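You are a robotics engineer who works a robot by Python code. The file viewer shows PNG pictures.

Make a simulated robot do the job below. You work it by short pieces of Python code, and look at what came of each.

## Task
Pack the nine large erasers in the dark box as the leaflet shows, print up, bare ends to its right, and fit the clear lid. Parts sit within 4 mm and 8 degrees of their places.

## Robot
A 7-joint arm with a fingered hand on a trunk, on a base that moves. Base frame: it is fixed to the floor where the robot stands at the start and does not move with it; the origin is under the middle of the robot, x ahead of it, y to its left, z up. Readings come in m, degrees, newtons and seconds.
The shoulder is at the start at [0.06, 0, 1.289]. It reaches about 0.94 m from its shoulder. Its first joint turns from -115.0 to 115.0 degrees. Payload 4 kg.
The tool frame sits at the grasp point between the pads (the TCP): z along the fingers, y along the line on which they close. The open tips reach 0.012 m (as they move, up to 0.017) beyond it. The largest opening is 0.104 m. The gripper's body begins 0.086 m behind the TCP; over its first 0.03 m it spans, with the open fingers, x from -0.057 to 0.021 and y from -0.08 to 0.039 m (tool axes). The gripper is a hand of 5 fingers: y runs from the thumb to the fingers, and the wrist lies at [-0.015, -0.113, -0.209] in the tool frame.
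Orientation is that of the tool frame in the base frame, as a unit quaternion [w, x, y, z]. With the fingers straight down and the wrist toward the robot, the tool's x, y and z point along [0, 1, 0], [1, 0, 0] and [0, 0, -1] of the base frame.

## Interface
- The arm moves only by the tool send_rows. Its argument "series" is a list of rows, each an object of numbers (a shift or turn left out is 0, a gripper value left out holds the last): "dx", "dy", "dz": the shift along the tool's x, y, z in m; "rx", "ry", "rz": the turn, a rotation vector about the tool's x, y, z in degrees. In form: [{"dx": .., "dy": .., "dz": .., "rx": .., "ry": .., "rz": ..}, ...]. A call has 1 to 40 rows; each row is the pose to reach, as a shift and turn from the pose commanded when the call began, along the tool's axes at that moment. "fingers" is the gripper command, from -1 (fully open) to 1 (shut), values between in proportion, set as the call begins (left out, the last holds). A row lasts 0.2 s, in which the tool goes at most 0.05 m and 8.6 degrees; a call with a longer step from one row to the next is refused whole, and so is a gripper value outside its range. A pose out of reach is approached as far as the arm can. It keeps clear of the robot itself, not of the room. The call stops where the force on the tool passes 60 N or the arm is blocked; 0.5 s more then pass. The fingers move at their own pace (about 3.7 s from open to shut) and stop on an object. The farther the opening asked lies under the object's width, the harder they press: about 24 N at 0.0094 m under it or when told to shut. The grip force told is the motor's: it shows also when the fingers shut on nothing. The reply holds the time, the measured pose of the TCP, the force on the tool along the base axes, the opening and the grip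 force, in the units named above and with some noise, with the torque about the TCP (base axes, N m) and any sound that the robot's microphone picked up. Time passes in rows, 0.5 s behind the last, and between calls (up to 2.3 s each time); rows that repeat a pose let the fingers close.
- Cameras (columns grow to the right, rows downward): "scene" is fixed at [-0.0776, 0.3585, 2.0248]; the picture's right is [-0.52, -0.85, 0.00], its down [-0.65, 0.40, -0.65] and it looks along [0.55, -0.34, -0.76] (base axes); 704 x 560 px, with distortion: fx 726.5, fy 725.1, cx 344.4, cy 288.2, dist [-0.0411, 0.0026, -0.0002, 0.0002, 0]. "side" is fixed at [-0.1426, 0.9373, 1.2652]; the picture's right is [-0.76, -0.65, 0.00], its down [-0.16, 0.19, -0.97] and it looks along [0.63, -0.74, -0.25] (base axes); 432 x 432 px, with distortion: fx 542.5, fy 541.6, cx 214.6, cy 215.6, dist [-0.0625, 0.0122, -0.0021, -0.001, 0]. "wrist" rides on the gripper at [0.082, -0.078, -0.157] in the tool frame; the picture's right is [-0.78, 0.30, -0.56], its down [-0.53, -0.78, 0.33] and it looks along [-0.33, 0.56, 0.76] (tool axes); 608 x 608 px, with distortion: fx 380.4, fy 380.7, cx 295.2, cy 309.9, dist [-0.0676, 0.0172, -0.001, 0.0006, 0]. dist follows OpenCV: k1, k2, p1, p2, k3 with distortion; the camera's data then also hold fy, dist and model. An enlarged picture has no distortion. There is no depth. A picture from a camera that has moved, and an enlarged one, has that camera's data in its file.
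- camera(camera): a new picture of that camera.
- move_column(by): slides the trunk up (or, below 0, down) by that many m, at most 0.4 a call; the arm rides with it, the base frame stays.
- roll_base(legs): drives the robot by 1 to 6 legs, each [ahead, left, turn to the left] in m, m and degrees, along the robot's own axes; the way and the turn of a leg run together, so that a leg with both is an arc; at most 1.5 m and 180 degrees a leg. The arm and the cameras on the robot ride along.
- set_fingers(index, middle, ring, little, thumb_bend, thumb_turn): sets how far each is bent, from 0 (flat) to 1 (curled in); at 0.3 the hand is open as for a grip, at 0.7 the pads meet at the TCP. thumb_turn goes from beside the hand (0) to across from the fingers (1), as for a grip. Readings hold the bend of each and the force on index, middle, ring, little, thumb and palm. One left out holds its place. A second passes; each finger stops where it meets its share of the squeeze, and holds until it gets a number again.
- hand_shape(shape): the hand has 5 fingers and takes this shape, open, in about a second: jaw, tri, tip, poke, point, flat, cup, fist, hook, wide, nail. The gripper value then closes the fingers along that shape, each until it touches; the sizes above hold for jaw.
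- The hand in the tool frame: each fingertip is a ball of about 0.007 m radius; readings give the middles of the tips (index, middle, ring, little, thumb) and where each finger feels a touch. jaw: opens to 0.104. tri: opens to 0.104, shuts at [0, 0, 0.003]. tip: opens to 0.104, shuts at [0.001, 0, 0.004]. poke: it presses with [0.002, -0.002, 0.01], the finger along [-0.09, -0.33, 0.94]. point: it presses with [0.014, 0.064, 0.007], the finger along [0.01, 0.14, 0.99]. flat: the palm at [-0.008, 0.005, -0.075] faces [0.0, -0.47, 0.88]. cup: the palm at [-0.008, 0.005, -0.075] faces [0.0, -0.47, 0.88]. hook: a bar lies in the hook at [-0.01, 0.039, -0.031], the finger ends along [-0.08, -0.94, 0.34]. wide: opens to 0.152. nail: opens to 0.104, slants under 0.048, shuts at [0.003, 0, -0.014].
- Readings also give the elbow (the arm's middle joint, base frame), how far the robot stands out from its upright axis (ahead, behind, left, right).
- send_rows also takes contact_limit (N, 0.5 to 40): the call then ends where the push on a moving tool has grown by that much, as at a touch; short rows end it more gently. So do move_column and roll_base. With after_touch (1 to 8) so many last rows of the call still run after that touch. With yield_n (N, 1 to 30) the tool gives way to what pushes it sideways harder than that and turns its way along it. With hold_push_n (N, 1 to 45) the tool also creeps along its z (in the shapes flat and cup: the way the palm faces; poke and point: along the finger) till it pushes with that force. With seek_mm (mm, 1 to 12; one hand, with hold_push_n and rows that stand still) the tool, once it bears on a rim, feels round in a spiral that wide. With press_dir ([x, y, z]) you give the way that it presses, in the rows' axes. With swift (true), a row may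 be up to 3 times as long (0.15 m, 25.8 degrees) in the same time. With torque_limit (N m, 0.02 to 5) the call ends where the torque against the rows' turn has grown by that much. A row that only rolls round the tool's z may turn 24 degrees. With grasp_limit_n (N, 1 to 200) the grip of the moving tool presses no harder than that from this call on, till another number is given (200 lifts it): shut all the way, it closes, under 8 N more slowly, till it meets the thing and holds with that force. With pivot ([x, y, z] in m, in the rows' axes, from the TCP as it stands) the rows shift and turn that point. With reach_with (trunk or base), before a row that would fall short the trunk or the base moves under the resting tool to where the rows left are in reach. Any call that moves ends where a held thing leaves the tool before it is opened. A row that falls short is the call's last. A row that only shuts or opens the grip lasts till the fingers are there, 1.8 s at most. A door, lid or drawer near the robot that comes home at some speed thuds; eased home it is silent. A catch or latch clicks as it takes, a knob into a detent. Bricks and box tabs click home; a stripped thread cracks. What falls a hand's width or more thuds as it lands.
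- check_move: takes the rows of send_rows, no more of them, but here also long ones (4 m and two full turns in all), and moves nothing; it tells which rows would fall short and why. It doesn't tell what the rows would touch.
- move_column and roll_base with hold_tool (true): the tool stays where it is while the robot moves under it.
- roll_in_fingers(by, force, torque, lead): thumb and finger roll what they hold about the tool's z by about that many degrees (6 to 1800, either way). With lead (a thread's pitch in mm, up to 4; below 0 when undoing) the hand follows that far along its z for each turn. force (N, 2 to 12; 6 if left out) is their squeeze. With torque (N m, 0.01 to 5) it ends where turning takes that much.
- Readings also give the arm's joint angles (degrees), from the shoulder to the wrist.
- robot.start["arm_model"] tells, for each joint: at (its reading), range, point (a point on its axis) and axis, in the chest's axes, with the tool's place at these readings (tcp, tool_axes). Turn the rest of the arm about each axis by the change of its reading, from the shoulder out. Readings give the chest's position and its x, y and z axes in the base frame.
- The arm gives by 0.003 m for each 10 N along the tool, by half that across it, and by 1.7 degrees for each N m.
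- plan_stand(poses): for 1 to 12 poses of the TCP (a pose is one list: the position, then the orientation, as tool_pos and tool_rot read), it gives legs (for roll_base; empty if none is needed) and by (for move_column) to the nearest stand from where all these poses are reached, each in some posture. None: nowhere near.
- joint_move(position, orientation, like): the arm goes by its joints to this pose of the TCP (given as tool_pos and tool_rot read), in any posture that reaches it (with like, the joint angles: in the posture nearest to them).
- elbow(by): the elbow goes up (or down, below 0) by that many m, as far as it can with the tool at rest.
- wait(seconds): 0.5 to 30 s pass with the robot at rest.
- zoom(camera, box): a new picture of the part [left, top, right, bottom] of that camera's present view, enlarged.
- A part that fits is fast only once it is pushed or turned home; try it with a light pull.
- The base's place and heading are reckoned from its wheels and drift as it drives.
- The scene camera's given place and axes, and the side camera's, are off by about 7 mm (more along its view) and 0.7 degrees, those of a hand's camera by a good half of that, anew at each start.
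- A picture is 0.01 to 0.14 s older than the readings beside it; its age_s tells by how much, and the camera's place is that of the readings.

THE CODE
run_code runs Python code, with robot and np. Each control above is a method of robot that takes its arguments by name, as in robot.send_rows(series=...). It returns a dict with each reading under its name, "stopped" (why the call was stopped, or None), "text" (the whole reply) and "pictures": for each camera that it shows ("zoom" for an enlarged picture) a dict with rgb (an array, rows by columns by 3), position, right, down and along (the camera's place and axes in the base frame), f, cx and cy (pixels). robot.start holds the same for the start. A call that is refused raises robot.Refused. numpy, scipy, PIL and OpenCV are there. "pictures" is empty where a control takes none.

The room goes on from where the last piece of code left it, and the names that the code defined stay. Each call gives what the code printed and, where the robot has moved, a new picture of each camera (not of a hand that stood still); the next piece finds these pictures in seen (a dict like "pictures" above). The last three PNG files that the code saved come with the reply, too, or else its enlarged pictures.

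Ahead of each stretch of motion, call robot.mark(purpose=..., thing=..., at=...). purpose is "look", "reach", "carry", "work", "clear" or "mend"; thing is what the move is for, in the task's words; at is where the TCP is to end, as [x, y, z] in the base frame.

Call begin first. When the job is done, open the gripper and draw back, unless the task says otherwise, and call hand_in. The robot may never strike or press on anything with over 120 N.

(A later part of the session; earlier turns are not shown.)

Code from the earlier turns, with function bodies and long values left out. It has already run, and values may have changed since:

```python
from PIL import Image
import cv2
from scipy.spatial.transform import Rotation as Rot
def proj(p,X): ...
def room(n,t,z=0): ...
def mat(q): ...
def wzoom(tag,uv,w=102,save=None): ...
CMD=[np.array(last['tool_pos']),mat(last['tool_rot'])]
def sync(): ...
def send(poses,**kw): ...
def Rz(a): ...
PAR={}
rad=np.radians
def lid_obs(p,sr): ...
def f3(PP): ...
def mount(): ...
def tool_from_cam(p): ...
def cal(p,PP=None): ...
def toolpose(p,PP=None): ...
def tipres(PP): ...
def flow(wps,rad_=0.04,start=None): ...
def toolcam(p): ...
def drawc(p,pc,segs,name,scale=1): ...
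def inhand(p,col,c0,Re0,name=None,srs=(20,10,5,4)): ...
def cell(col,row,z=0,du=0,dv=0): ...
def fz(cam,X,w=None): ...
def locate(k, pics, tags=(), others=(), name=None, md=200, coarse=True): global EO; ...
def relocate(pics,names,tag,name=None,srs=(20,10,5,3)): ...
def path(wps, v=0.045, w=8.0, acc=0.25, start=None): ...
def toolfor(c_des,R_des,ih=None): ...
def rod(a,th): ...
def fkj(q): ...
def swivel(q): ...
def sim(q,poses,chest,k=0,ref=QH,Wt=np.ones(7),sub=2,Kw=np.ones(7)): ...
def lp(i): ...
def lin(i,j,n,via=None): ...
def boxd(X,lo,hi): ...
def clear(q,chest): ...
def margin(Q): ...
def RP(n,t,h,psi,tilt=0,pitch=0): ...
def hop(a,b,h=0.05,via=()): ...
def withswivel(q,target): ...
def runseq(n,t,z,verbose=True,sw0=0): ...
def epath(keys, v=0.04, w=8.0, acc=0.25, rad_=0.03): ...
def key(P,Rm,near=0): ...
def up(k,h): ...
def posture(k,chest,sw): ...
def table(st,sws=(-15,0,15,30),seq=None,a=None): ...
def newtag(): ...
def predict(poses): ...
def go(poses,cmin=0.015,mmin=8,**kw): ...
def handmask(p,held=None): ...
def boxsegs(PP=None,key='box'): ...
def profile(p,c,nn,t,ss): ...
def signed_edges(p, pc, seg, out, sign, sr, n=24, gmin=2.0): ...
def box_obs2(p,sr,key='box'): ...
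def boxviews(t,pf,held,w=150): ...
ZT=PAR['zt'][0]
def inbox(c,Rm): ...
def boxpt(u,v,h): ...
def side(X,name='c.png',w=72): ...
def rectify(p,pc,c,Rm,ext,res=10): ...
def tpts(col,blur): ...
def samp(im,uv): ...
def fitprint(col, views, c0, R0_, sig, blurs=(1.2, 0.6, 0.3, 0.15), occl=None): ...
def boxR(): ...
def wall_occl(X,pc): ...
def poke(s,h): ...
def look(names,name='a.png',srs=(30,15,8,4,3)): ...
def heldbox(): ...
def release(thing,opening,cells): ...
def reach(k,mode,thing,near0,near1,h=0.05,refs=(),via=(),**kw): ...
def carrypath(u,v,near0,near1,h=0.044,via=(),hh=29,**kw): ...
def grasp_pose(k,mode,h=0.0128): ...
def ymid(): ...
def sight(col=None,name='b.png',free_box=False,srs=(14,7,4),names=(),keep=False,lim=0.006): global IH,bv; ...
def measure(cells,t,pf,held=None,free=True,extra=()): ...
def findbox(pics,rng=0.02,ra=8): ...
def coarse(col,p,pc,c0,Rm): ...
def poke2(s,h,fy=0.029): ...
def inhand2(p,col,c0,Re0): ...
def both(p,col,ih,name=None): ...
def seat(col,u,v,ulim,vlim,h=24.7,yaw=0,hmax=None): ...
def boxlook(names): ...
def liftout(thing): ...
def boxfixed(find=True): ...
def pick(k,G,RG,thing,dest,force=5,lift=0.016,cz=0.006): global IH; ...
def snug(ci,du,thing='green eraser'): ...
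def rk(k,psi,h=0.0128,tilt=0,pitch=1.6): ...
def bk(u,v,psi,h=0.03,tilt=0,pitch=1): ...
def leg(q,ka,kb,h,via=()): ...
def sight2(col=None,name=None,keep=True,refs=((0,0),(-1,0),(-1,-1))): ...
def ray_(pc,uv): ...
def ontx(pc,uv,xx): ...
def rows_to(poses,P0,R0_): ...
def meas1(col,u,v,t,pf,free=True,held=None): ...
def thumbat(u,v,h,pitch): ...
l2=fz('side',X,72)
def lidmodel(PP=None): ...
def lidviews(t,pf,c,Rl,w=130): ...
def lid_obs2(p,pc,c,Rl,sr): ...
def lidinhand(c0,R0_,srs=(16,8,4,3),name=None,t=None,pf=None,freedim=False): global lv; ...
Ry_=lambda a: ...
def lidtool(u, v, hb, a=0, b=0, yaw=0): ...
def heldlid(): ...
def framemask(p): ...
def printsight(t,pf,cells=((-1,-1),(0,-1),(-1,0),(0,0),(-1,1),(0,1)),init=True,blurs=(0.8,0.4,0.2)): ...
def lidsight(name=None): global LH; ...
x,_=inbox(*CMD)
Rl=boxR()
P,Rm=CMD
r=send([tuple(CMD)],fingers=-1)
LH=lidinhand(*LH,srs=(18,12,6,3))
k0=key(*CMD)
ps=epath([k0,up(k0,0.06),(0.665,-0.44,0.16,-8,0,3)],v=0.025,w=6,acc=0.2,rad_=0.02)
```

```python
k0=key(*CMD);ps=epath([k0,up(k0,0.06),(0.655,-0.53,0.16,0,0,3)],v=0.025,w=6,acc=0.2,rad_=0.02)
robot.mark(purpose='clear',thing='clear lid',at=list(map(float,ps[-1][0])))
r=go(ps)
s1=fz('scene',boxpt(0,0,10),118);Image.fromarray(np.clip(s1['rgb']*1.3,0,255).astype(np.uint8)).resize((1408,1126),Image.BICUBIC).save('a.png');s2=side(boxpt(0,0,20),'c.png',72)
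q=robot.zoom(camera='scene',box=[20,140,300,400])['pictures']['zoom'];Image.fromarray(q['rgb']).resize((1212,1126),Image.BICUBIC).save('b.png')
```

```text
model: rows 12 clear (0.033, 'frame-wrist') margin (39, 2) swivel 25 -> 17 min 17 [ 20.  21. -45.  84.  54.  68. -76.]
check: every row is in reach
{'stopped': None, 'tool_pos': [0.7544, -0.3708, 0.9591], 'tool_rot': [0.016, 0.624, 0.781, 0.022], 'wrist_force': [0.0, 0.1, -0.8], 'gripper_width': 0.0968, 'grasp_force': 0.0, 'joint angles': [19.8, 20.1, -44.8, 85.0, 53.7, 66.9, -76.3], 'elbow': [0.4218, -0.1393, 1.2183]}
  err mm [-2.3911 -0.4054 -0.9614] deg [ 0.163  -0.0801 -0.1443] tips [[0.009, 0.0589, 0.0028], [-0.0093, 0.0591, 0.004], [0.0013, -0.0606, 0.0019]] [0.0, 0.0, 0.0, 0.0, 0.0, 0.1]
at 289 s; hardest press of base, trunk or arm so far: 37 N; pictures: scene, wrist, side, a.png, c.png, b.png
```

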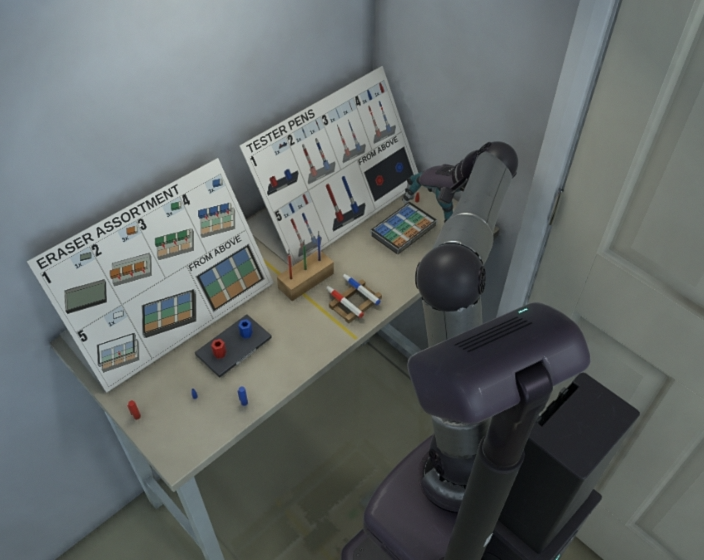

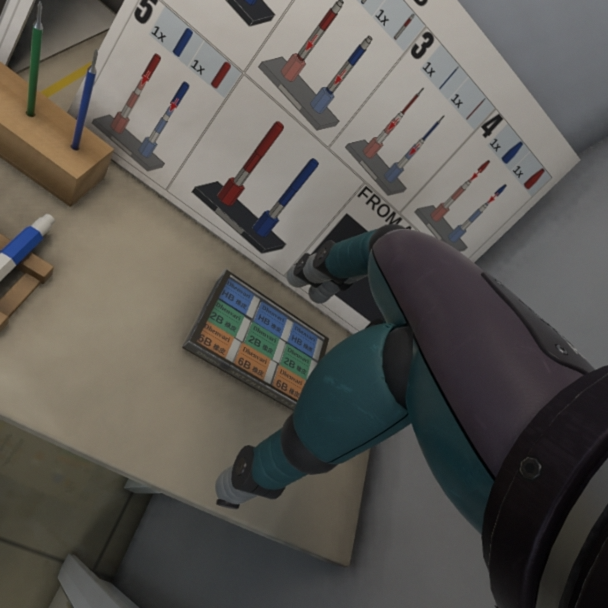

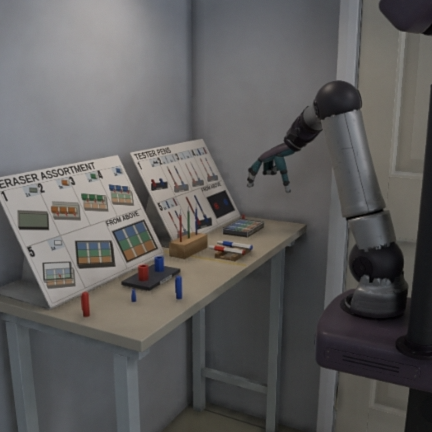

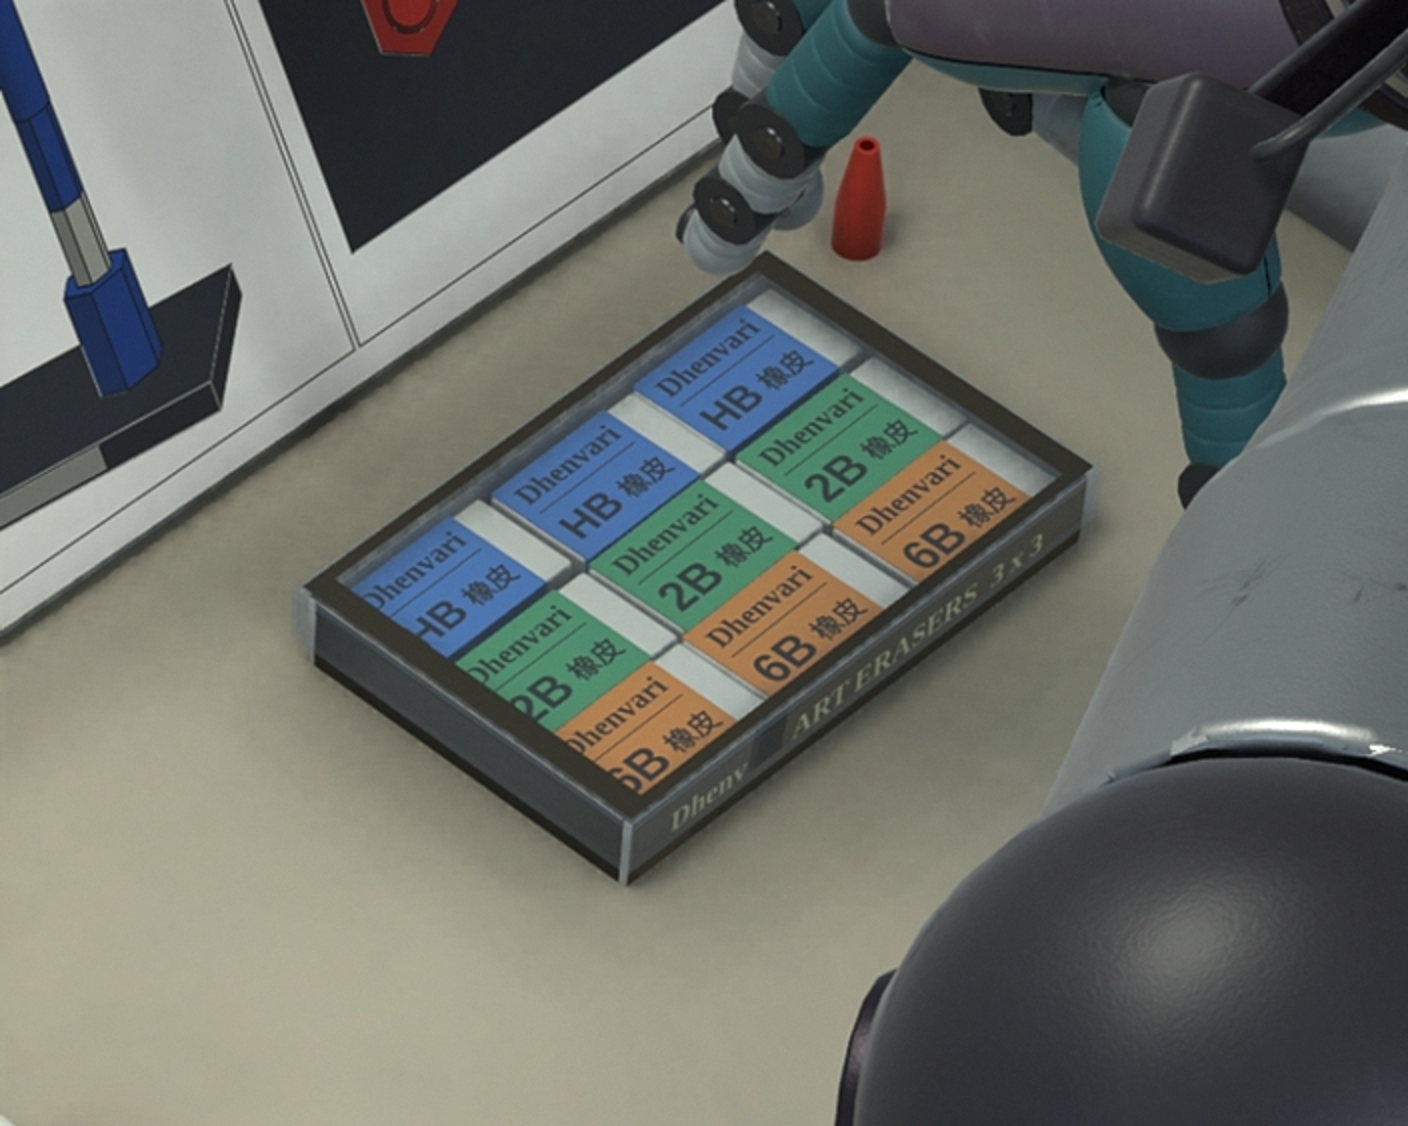

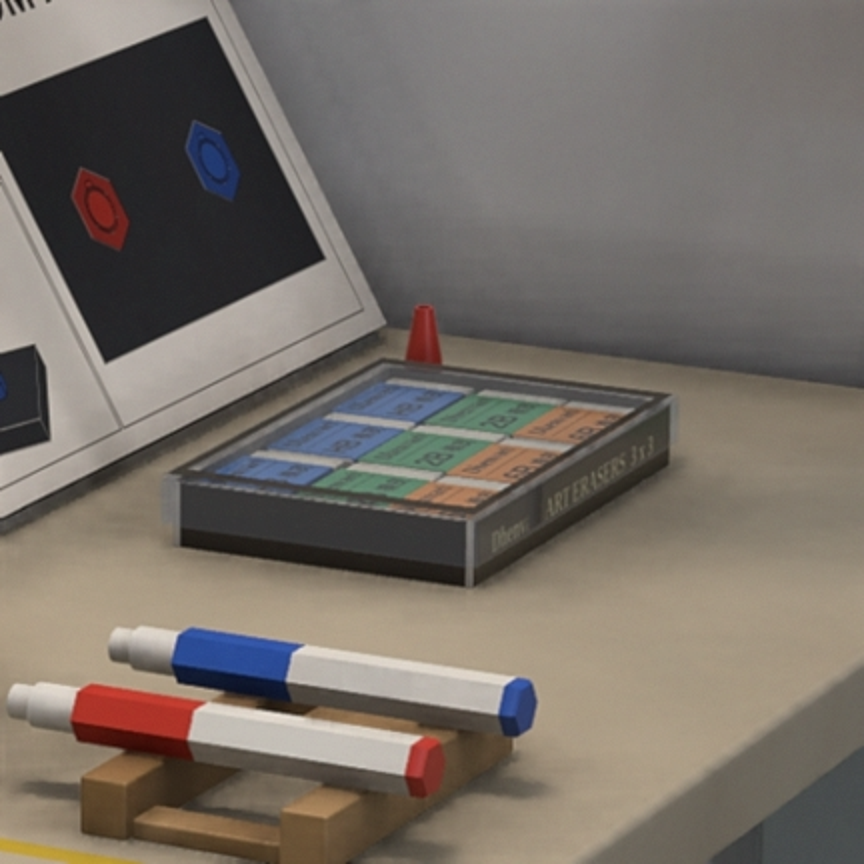

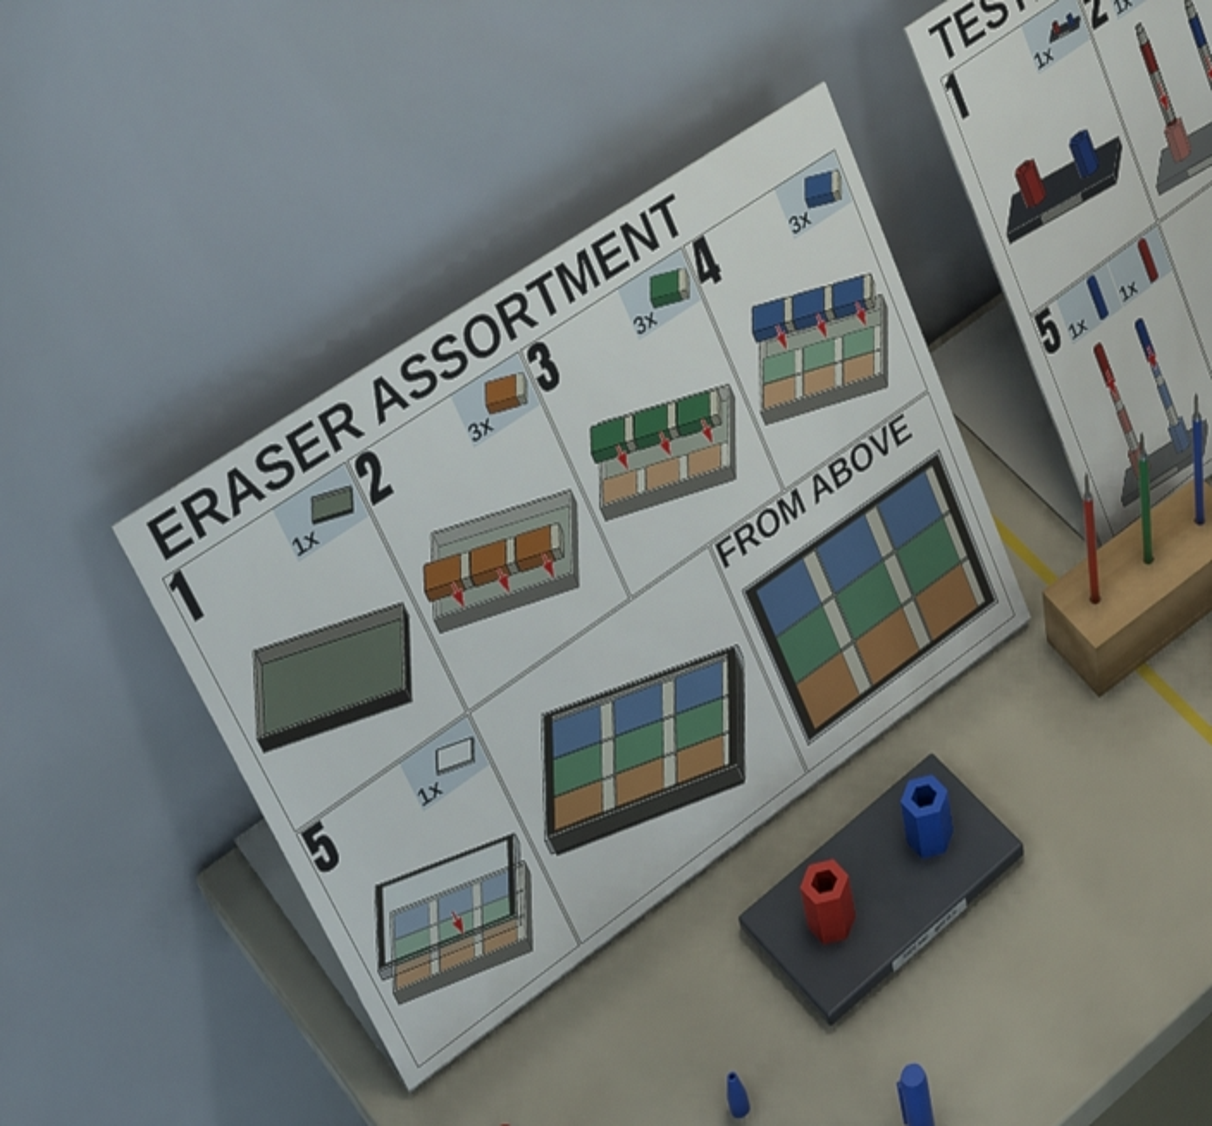

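```python
def enh(im,box,s=6,lo=None,hi=None):
    c=im[box[1]:box[3],box[0]:box[2]].astype(np.float32);lo=np.percentile(c,2) if lo is None else lo;hi=np.percentile(c,99.5) if hi is None else hi
    return cv2.resize(np.clip((c-lo)/(hi-lo)*255,0,255).astype(np.uint8),None,fx=s,fy=s,interpolation=cv2.INTER_CUBIC)
# unfold the lid's left outer face (lid on the table) and the same with the lid on the box
def face(p,c,yaw,x,ys,hs,axis=0):
    Y,H=np.meshgrid(ys,hs);X=np.stack([np.full_like(Y,x),Y,H] if axis==0 else [Y,np.full_like(Y,x),H],-1).reshape(-1,3)/1000@Rz(yaw).T+[c[0],c[1],ZT]
    return samp(p['rgb'].astype(np.float32),proj(cal(p),X)).reshape(len(hs),len(ys),3)
hs=np.arange(17,-2,-0.25);F=face(l2,PAR['lid'],PAR['lid'][2],-69.0,np.linspace(-40,10,100),hs).mean((1,2));print('left',[(h_,round(float(f_),1)) for h_,f_ in zip(hs,F)])
F=face(l2,PAR['lid'],PAR['lid'][2],-45.0,np.linspace(-60,20,100),hs,1).mean((1,2));print('front',[(h_,round(float(f_),1)) for h_,f_ in zip(hs,F)])
Image.fromarray(enh(l2['rgb'],(200,150,400,320),6,80,135)).save('a.png')
zs=[robot.zoom(camera='scene',box=[110,265,228,359])['pictures']['zoom'] for i in range(6)];im=np.mean([z['rgb'] for z in zs],0)
Image.fromarray(enh(im,(170,110,550,460),3)).save('b.png')
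zs=[robot.zoom(camera='side',box=[68,222,140,294])['pictures']['zoom'] for i in range(6)];im2=np.mean([z['rgb'] for z in zs],0)
Image.fromarray(enh(im2,(0,60,330,330),4)).save('c.png')
```

```text
left [(np.float64(17.0), 102.6), (np.float64(16.75), 84.7), (np.float64(16.5), 64.1), (np.float64(16.25), 51.2), (np.float64(16.0), 48.1), (np.float64(15.75), 49.2), (np.float64(15.5), 49.9), (np.float64(15.25), 49.3), (np.float64(15.0), 48.1), (np.float64(14.75), 49.8), (np.float64(14.5), 60.0), (np.float64(14.25), 78.5), (np.float64(14.0), 96.8), (np.float64(13.75), 106.5), (np.float64(13.5), 108.6), (np.float64(13.25), 108.2), (np.float64(13.0), 107.7), (np.float64(12.75), 106.6), (np.float64(12.5), 104.6), (np.float64(12.25), 103.2), (np.float64(12.0), 103.9), (np.float64(11.75), 105.9), (np.float64(11.5), 107.0), (np.float64(11.25), 106.5), (np.float64(11.0), 105.7), (np.float64(10.75), 105.0), (np.float64(10.5), 104.5), (np.float64(10.25), 103.9), (np.float64(10.0), 103.3), (np.float64(9.75), 102.9), (np.float64(9.5), 102.5), (np.float64(9.25), 102.1), (np.float64(9.0), 101.7), (np.float64(8.75), 101.4), (np.float64(8.5), 101.2), (np.float64(8.25), 101.1), (np.float64(8.0), 101.0), (np.float64(7.75), 100.9), (np.float64(7.5), 101.0), (np.float64(7.25), 101.2), (np.float64(7.0), 101.3), (np.float64(6.75), 101.3), (np.float64(6.5), 101.5), (np.float64(6.25), 101.7), (np.float64(6.0), 101.9), (np.float64(5.75), 102.1), (np.float64(5.5), 102.2), (np.float64(5.25), 102.3), (np.float64(5.0), 102.3), (np.float64(4.75), 102.0), (np.float64(4.5), 101.5), (np.float64(4.25), 101.0), (np.float64(4.0), 100.2), (np.float64(3.75), 99.3), (np.float64(3.5), 98.3), (np.float64(3.25), 97.2), (np.float64(3.0), 95.7), (np.float64(2.75), 93.7), (np.float64(2.5), 91.2), (np.float64(2.25), 88.1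), (np.float64(2.0), 84.9), (np.float64(1.75), 82.5), (np.float64(1.5), 81.0), (np.float64(1.25), 80.7), (np.float64(1.0), 81.4), (np.float64(0.75), 82.2), (np.float64(0.5), 82.7), (np.float64(0.25), 82.6), (np.float64(0.0), 83.0), (np.float64(-0.25), 85.2), (np.float64(-0.5), 89.5), (np.float64(-0.75), 95.4), (np.float64(-1.0), 101.4), (np.float64(-1.25), 106.3), (np.float64(-1.5), 109.5), (np.float64(-1.75), 111.3)]
front [(np.float64(17.0), 45.0), (np.float64(16.75), 45.6), (np.float64(16.5), 45.9), (np.float64(16.25), 45.5), (np.float64(16.0), 45.0), (np.float64(15.75), 47.0), (np.float64(15.5), 54.8), (np.float64(15.25), 69.0), (np.float64(15.0), 85.7), (np.float64(14.75), 98.8), (np.float64(14.5), 105.4), (np.float64(14.25), 106.7), (np.float64(14.0), 105.7), (np.float64(13.75), 104.5), (np.float64(13.5), 103.5), (np.float64(13.25), 102.0), (np.float64(13.0), 100.3), (np.float64(12.75), 99.0), (np.float64(12.5), 99.0), (np.float64(12.25), 100.1), (np.float64(12.0), 101.7), (np.float64(11.75), 103.0), (np.float64(11.5), 103.5), (np.float64(11.25), 103.4), (np.float64(11.0), 103.2), (np.float64(10.75), 103.1), (np.float64(10.5), 103.0), (np.float64(10.25), 102.9), (np.float64(10.0), 102.8), (np.float64(9.75), 102.7), (np.float64(9.5), 102.5), (np.float64(9.25), 102.3), (np.float64(9.0), 101.9), (np.float64(8.75), 101.5), (np.float64(8.5), 101.1), (np.float64(8.25), 100.7), (np.float64(8.0), 100.3), (np.float64(7.75), 100.0), (np.float64(7.5), 99.7), (np.float64(7.25), 99.3), (np.float64(7.0), 99.0), (np.float64(6.75), 98.7), (np.float64(6.5), 98.5), (np.float64(6.25), 98.3), (np.float64(6.0), 98.1), (np.float64(5.75), 97.9), (np.float64(5.5), 97.7), (np.float64(5.25), 97.5), (np.float64(5.0), 97.2), (np.float64(4.75), 96.9), (np.float64(4.5), 96.8), (np.float64(4.25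), 96.6), (np.float64(4.0), 96.2), (np.float64(3.75), 95.8), (np.float64(3.5), 95.3), (np.float64(3.25), 94.6), (np.float64(3.0), 93.8), (np.float64(2.75), 92.9), (np.float64(2.5), 91.8), (np.float64(2.25), 90.6), (np.float64(2.0), 89.6), (np.float64(1.75), 88.9), (np.float64(1.5), 88.2), (np.float64(1.25), 87.6), (np.float64(1.0), 87.2), (np.float64(0.75), 87.2), (np.float64(0.5), 87.5), (np.float64(0.25), 88.1), (np.float64(0.0), 88.6), (np.float64(-0.25), 88.9), (np.float64(-0.5), 89.1), (np.float64(-0.75), 89.6), (np.float64(-1.0), 90.6), (np.float64(-1.25), 91.9), (np.float64(-1.5), 93.6), (np.float64(-1.75), 95.5)]
at 294 s; hardest press of base, trunk or arm so far: 37 N; pictures: a.png, b.png, c.png
```

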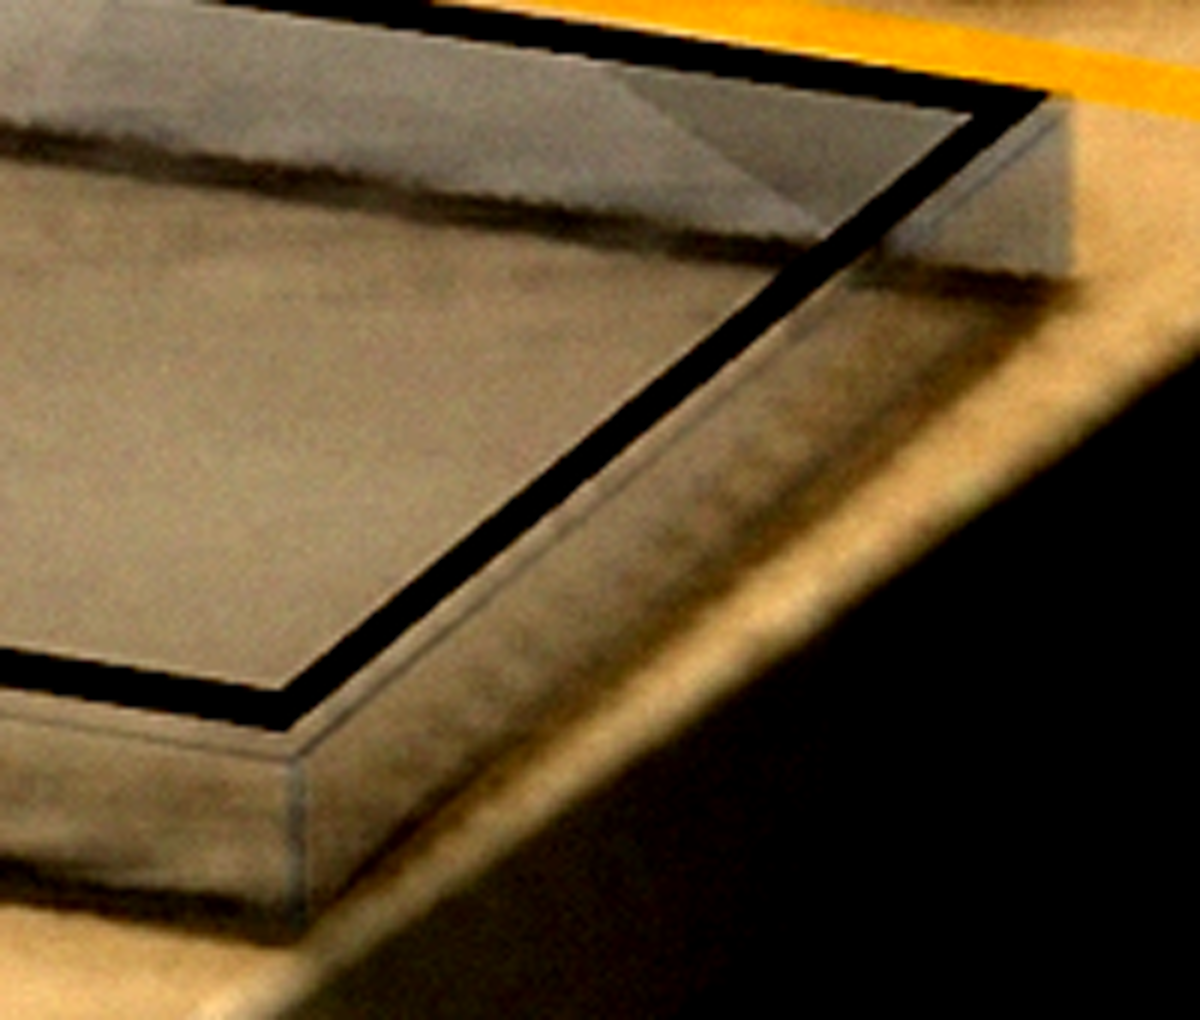

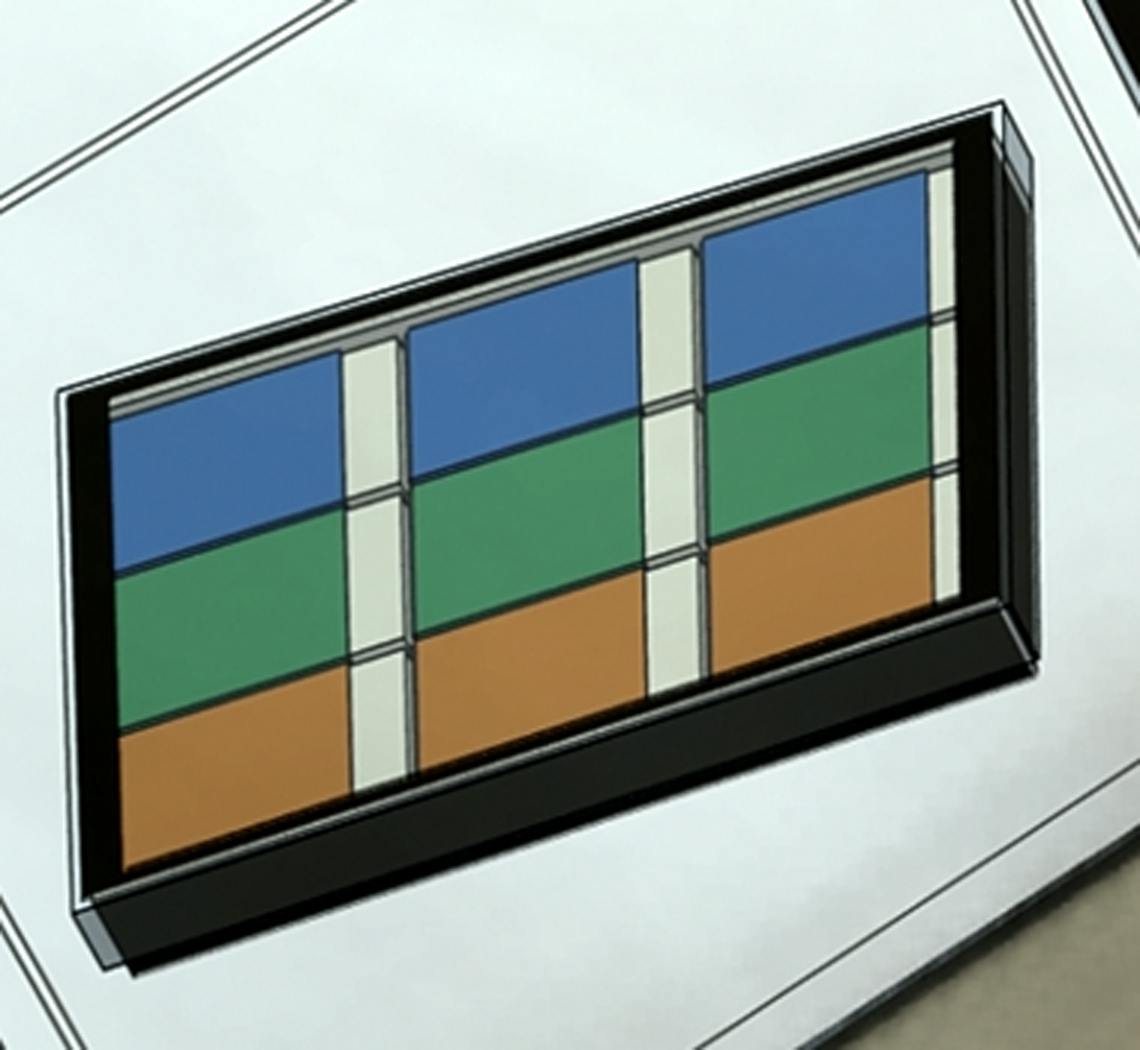

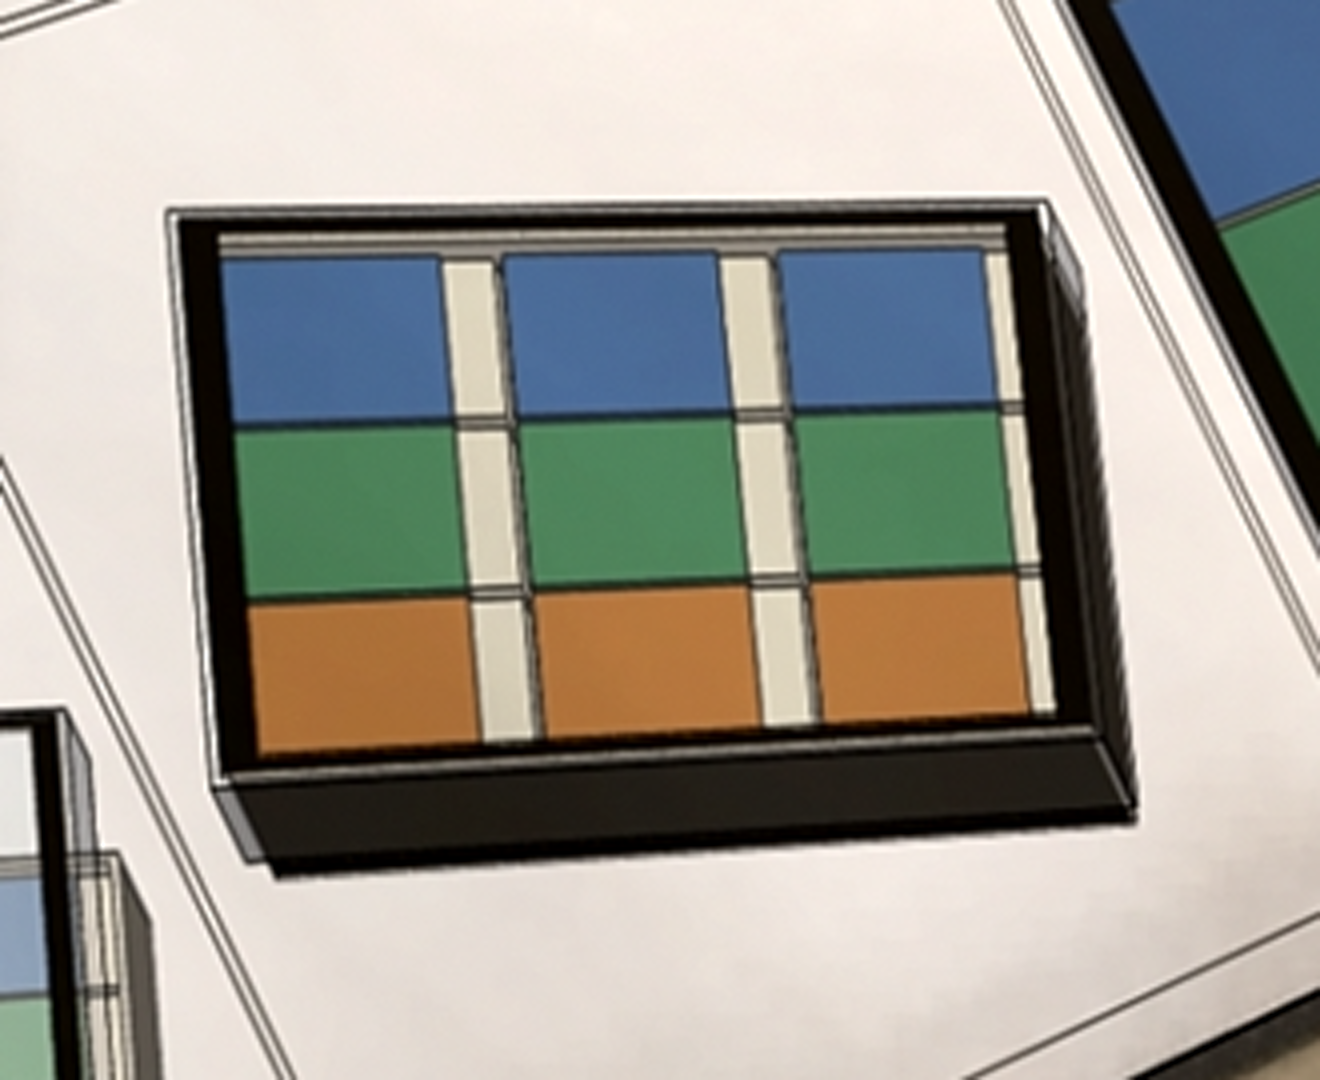

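```python
zs=[fz('side',boxpt(-20,0,10),72) for i in range(6)];s2=dict(zs[0]);s2['rgb']=np.mean([z['rgb'] for z in zs],0).astype(np.float32)
bx=PAR['box'];hs=np.arange(24,-3,-0.25)
F=face(s2,bx,bx[2],-66.7,np.linspace(-35,35,140),hs).mean((1,2));print('left',' '.join('%g:%.0f'%(h_,f_) for h_,f_ in zip(hs,F)))
F=face(s2,bx,bx[2],-42.65,np.linspace(-64,-57,40),hs,1).mean((1,2));print('front',' '.join('%g:%.0f'%(h_,f_) for h_,f_ in zip(hs,F)))
d=boxR().T@(cal(s2)['position']-boxpt(-66,0,10));print('view',d,d[2]/-d[0],d[2]/-d[1])
Image.fromarray(enh(s2['rgb'],(80,190,280,290),7,20,130)).save('a.png')
zs=[fz('scene',boxpt(0,0,10),118) for i in range(6)];s1=dict(zs[0]);s1['rgb']=np.mean([z['rgb'] for z in zs],0).astype(np.float32)
Image.fromarray(enh(s1['rgb'],(130,210,560,460),3,15,130)).save('b.png')
zs=[wzoom('p9',(225,350),102) for i in range(6)];Image.fromarray(enh(np.mean([z['rgb'] for z in zs],0),(0,0,608,608),2,15,120)).save('c.png')
```

```text
left 24:84 23.75:84 23.5:84 23.25:84 23:85 22.75:86 22.5:87 22.25:88 22:88 21.75:87 21.5:82 21.25:73 21:63 20.75:55 20.5:50 20.25:49 20:50 19.75:53 19.5:57 19.25:62 19:66 18.75:70 18.5:75 18.25:81 18:86 17.75:86 17.5:80 17.25:69 17:56 16.75:47 16.5:42 16.25:42 16:42 15.75:43 15.5:43 15.25:43 15:43 14.75:43 14.5:43 14.25:43 14:43 13.75:43 13.5:43 13.25:43 13:43 12.75:43 12.5:43 12.25:43 12:43 11.75:43 11.5:43 11.25:42 11:42 10.75:42 10.5:42 10.25:42 10:42 9.75:42 9.5:42 9.25:42 9:42 8.75:42 8.5:42 8.25:42 8:42 7.75:42 7.5:42 7.25:42 7:42 6.75:42 6.5:42 6.25:43 6:43 5.75:43 5.5:40 5.25:36 5:31 4.75:27 4.5:24 4.25:24 4:24 3.75:24 3.5:23 3.25:23 3:23 2.75:22 2.5:22 2.25:22 2:21 1.75:21 1.5:21 1.25:20 1:19 0.75:18 0.5:21 0.25:30 0:43 -0.25:59 -0.5:73 -0.75:81 -1:84 -1.25:85 -1.5:85 -1.75:85 -2:86 -2.25:87 -2.5:89 -2.75:90
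front 24:94 23.75:90 23.5:87 23.25:85 23:83 22.75:77 22.5:70 22.25:61 22:54 21.75:50 21.5:48 21.25:48 21:50 20.75:54 20.5:61 20.25:68 20:75 19.75:80 19.5:82 19.25:82 19:81 18.75:79 18.5:76 18.25:71 18:65 17.75:59 17.5:54 17.25:51 17:50 16.75:50 16.5:51 16.25:51 16:52 15.75:52 15.5:53 15.25:53 15:53 14.75:53 14.5:54 14.25:54 14:55 13.75:55 13.5:55 13.25:55 13:56 12.75:57 12.5:58 12.25:59 12:59 11.75:59 11.5:59 11.25:59 11:59 10.75:59 10.5:59 10.25:59 10:59 9.75:59 9.5:58 9.25:58 9:58 8.75:58 8.5:58 8.25:58 8:58 7.75:58 7.5:57 7.25:57 7:57 6.75:57 6.5:56 6.25:55 6:53 5.75:48 5.5:44 5.25:40 5:38 4.75:37 4.5:37 4.25:37 4:36 3.75:36 3.5:35 3.25:35 3:34 2.75:33 2.5:33 2.25:33 2:33 1.75:34 1.5:36 1.25:40 1:46 0.75:52 0.5:57 0.25:61 0:63 -0.25:65 -0.5:67 -0.75:70 -1:73 -1.25:78 -1.5:82 -1.75:86 -2:90 -2.25:93 -2.5:95 -2.75:97
view [-1.452  -0.6658  0.4576] 0.31516355483265773 0.687338891787069
at 301 s; hardest press of base, trunk or arm so far: 37 N; pictures: a.png, b.png, c.png
```

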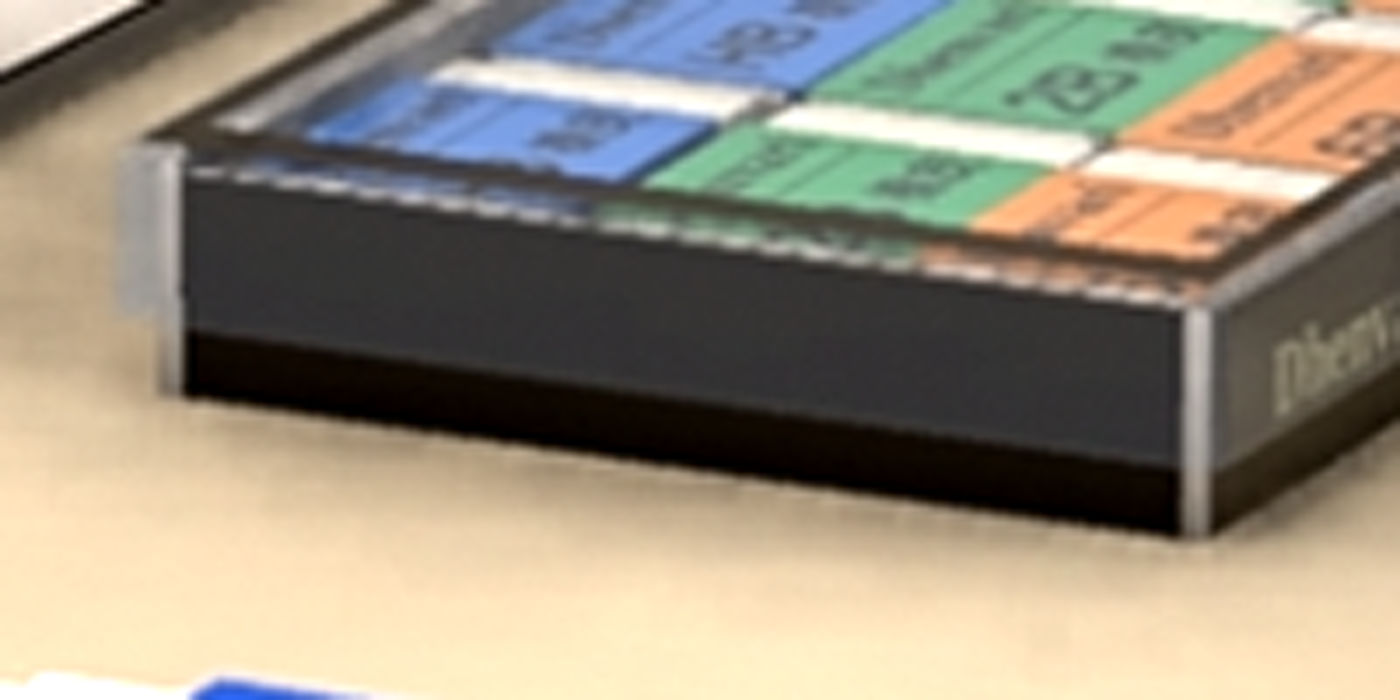

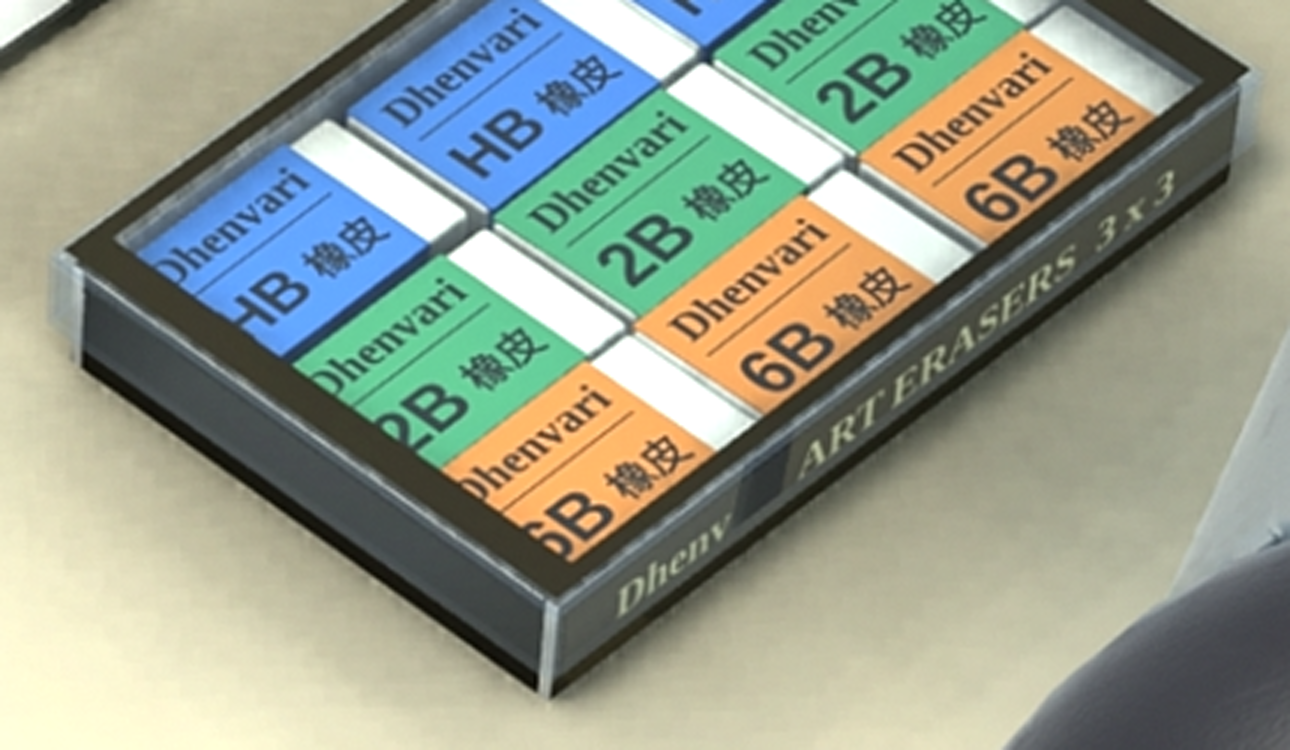

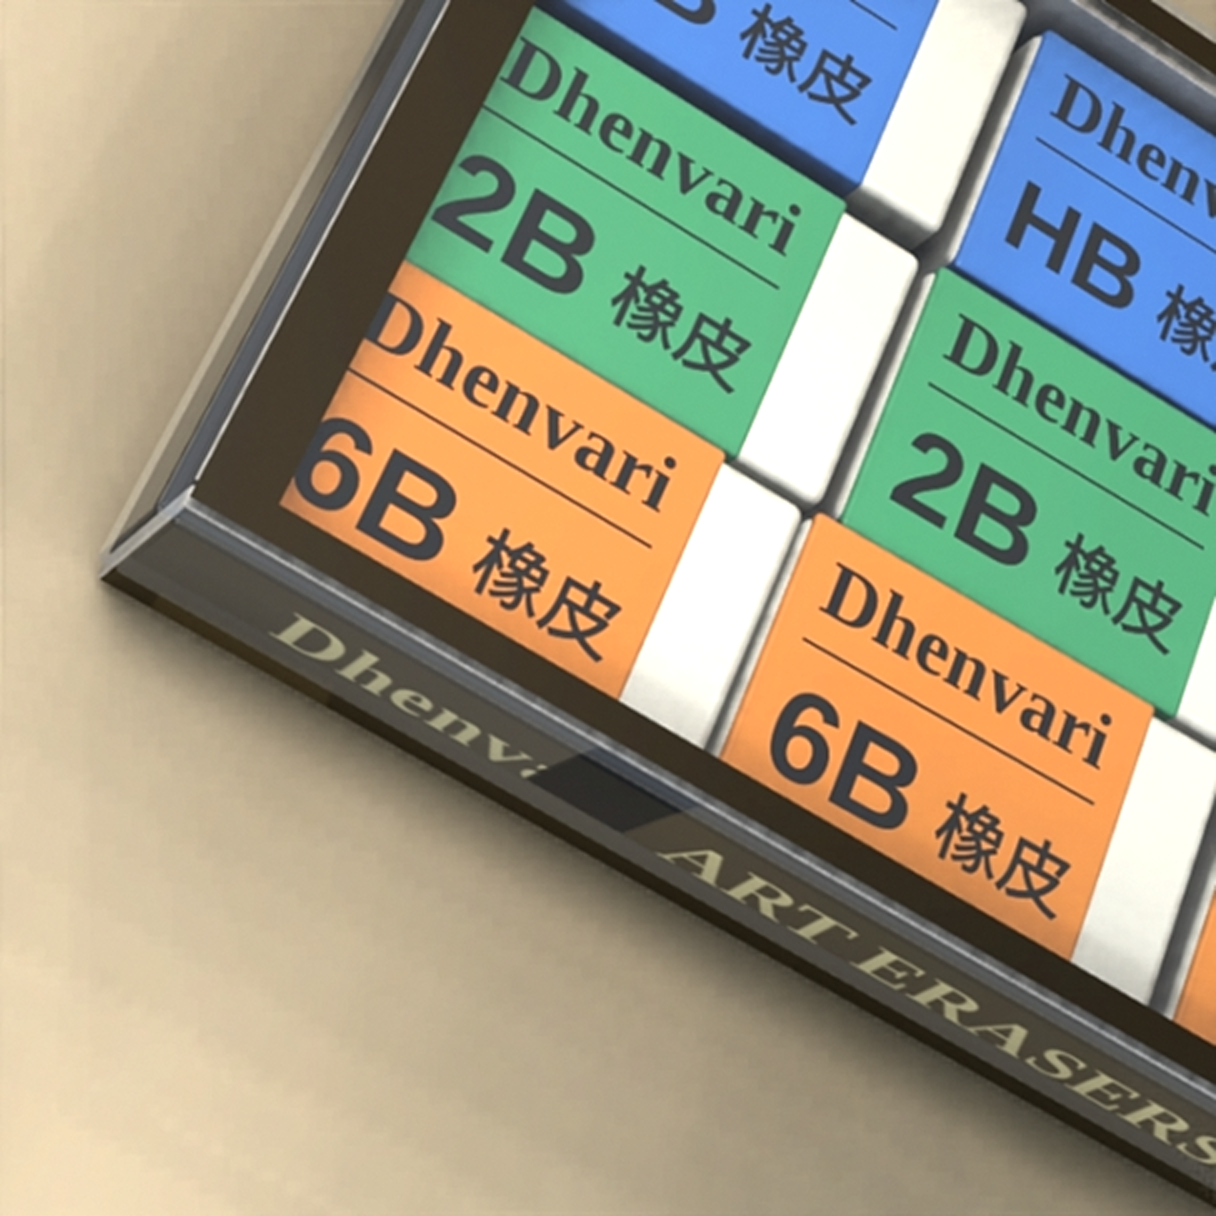

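Request:
hand_in()

```text
Handed in.
```

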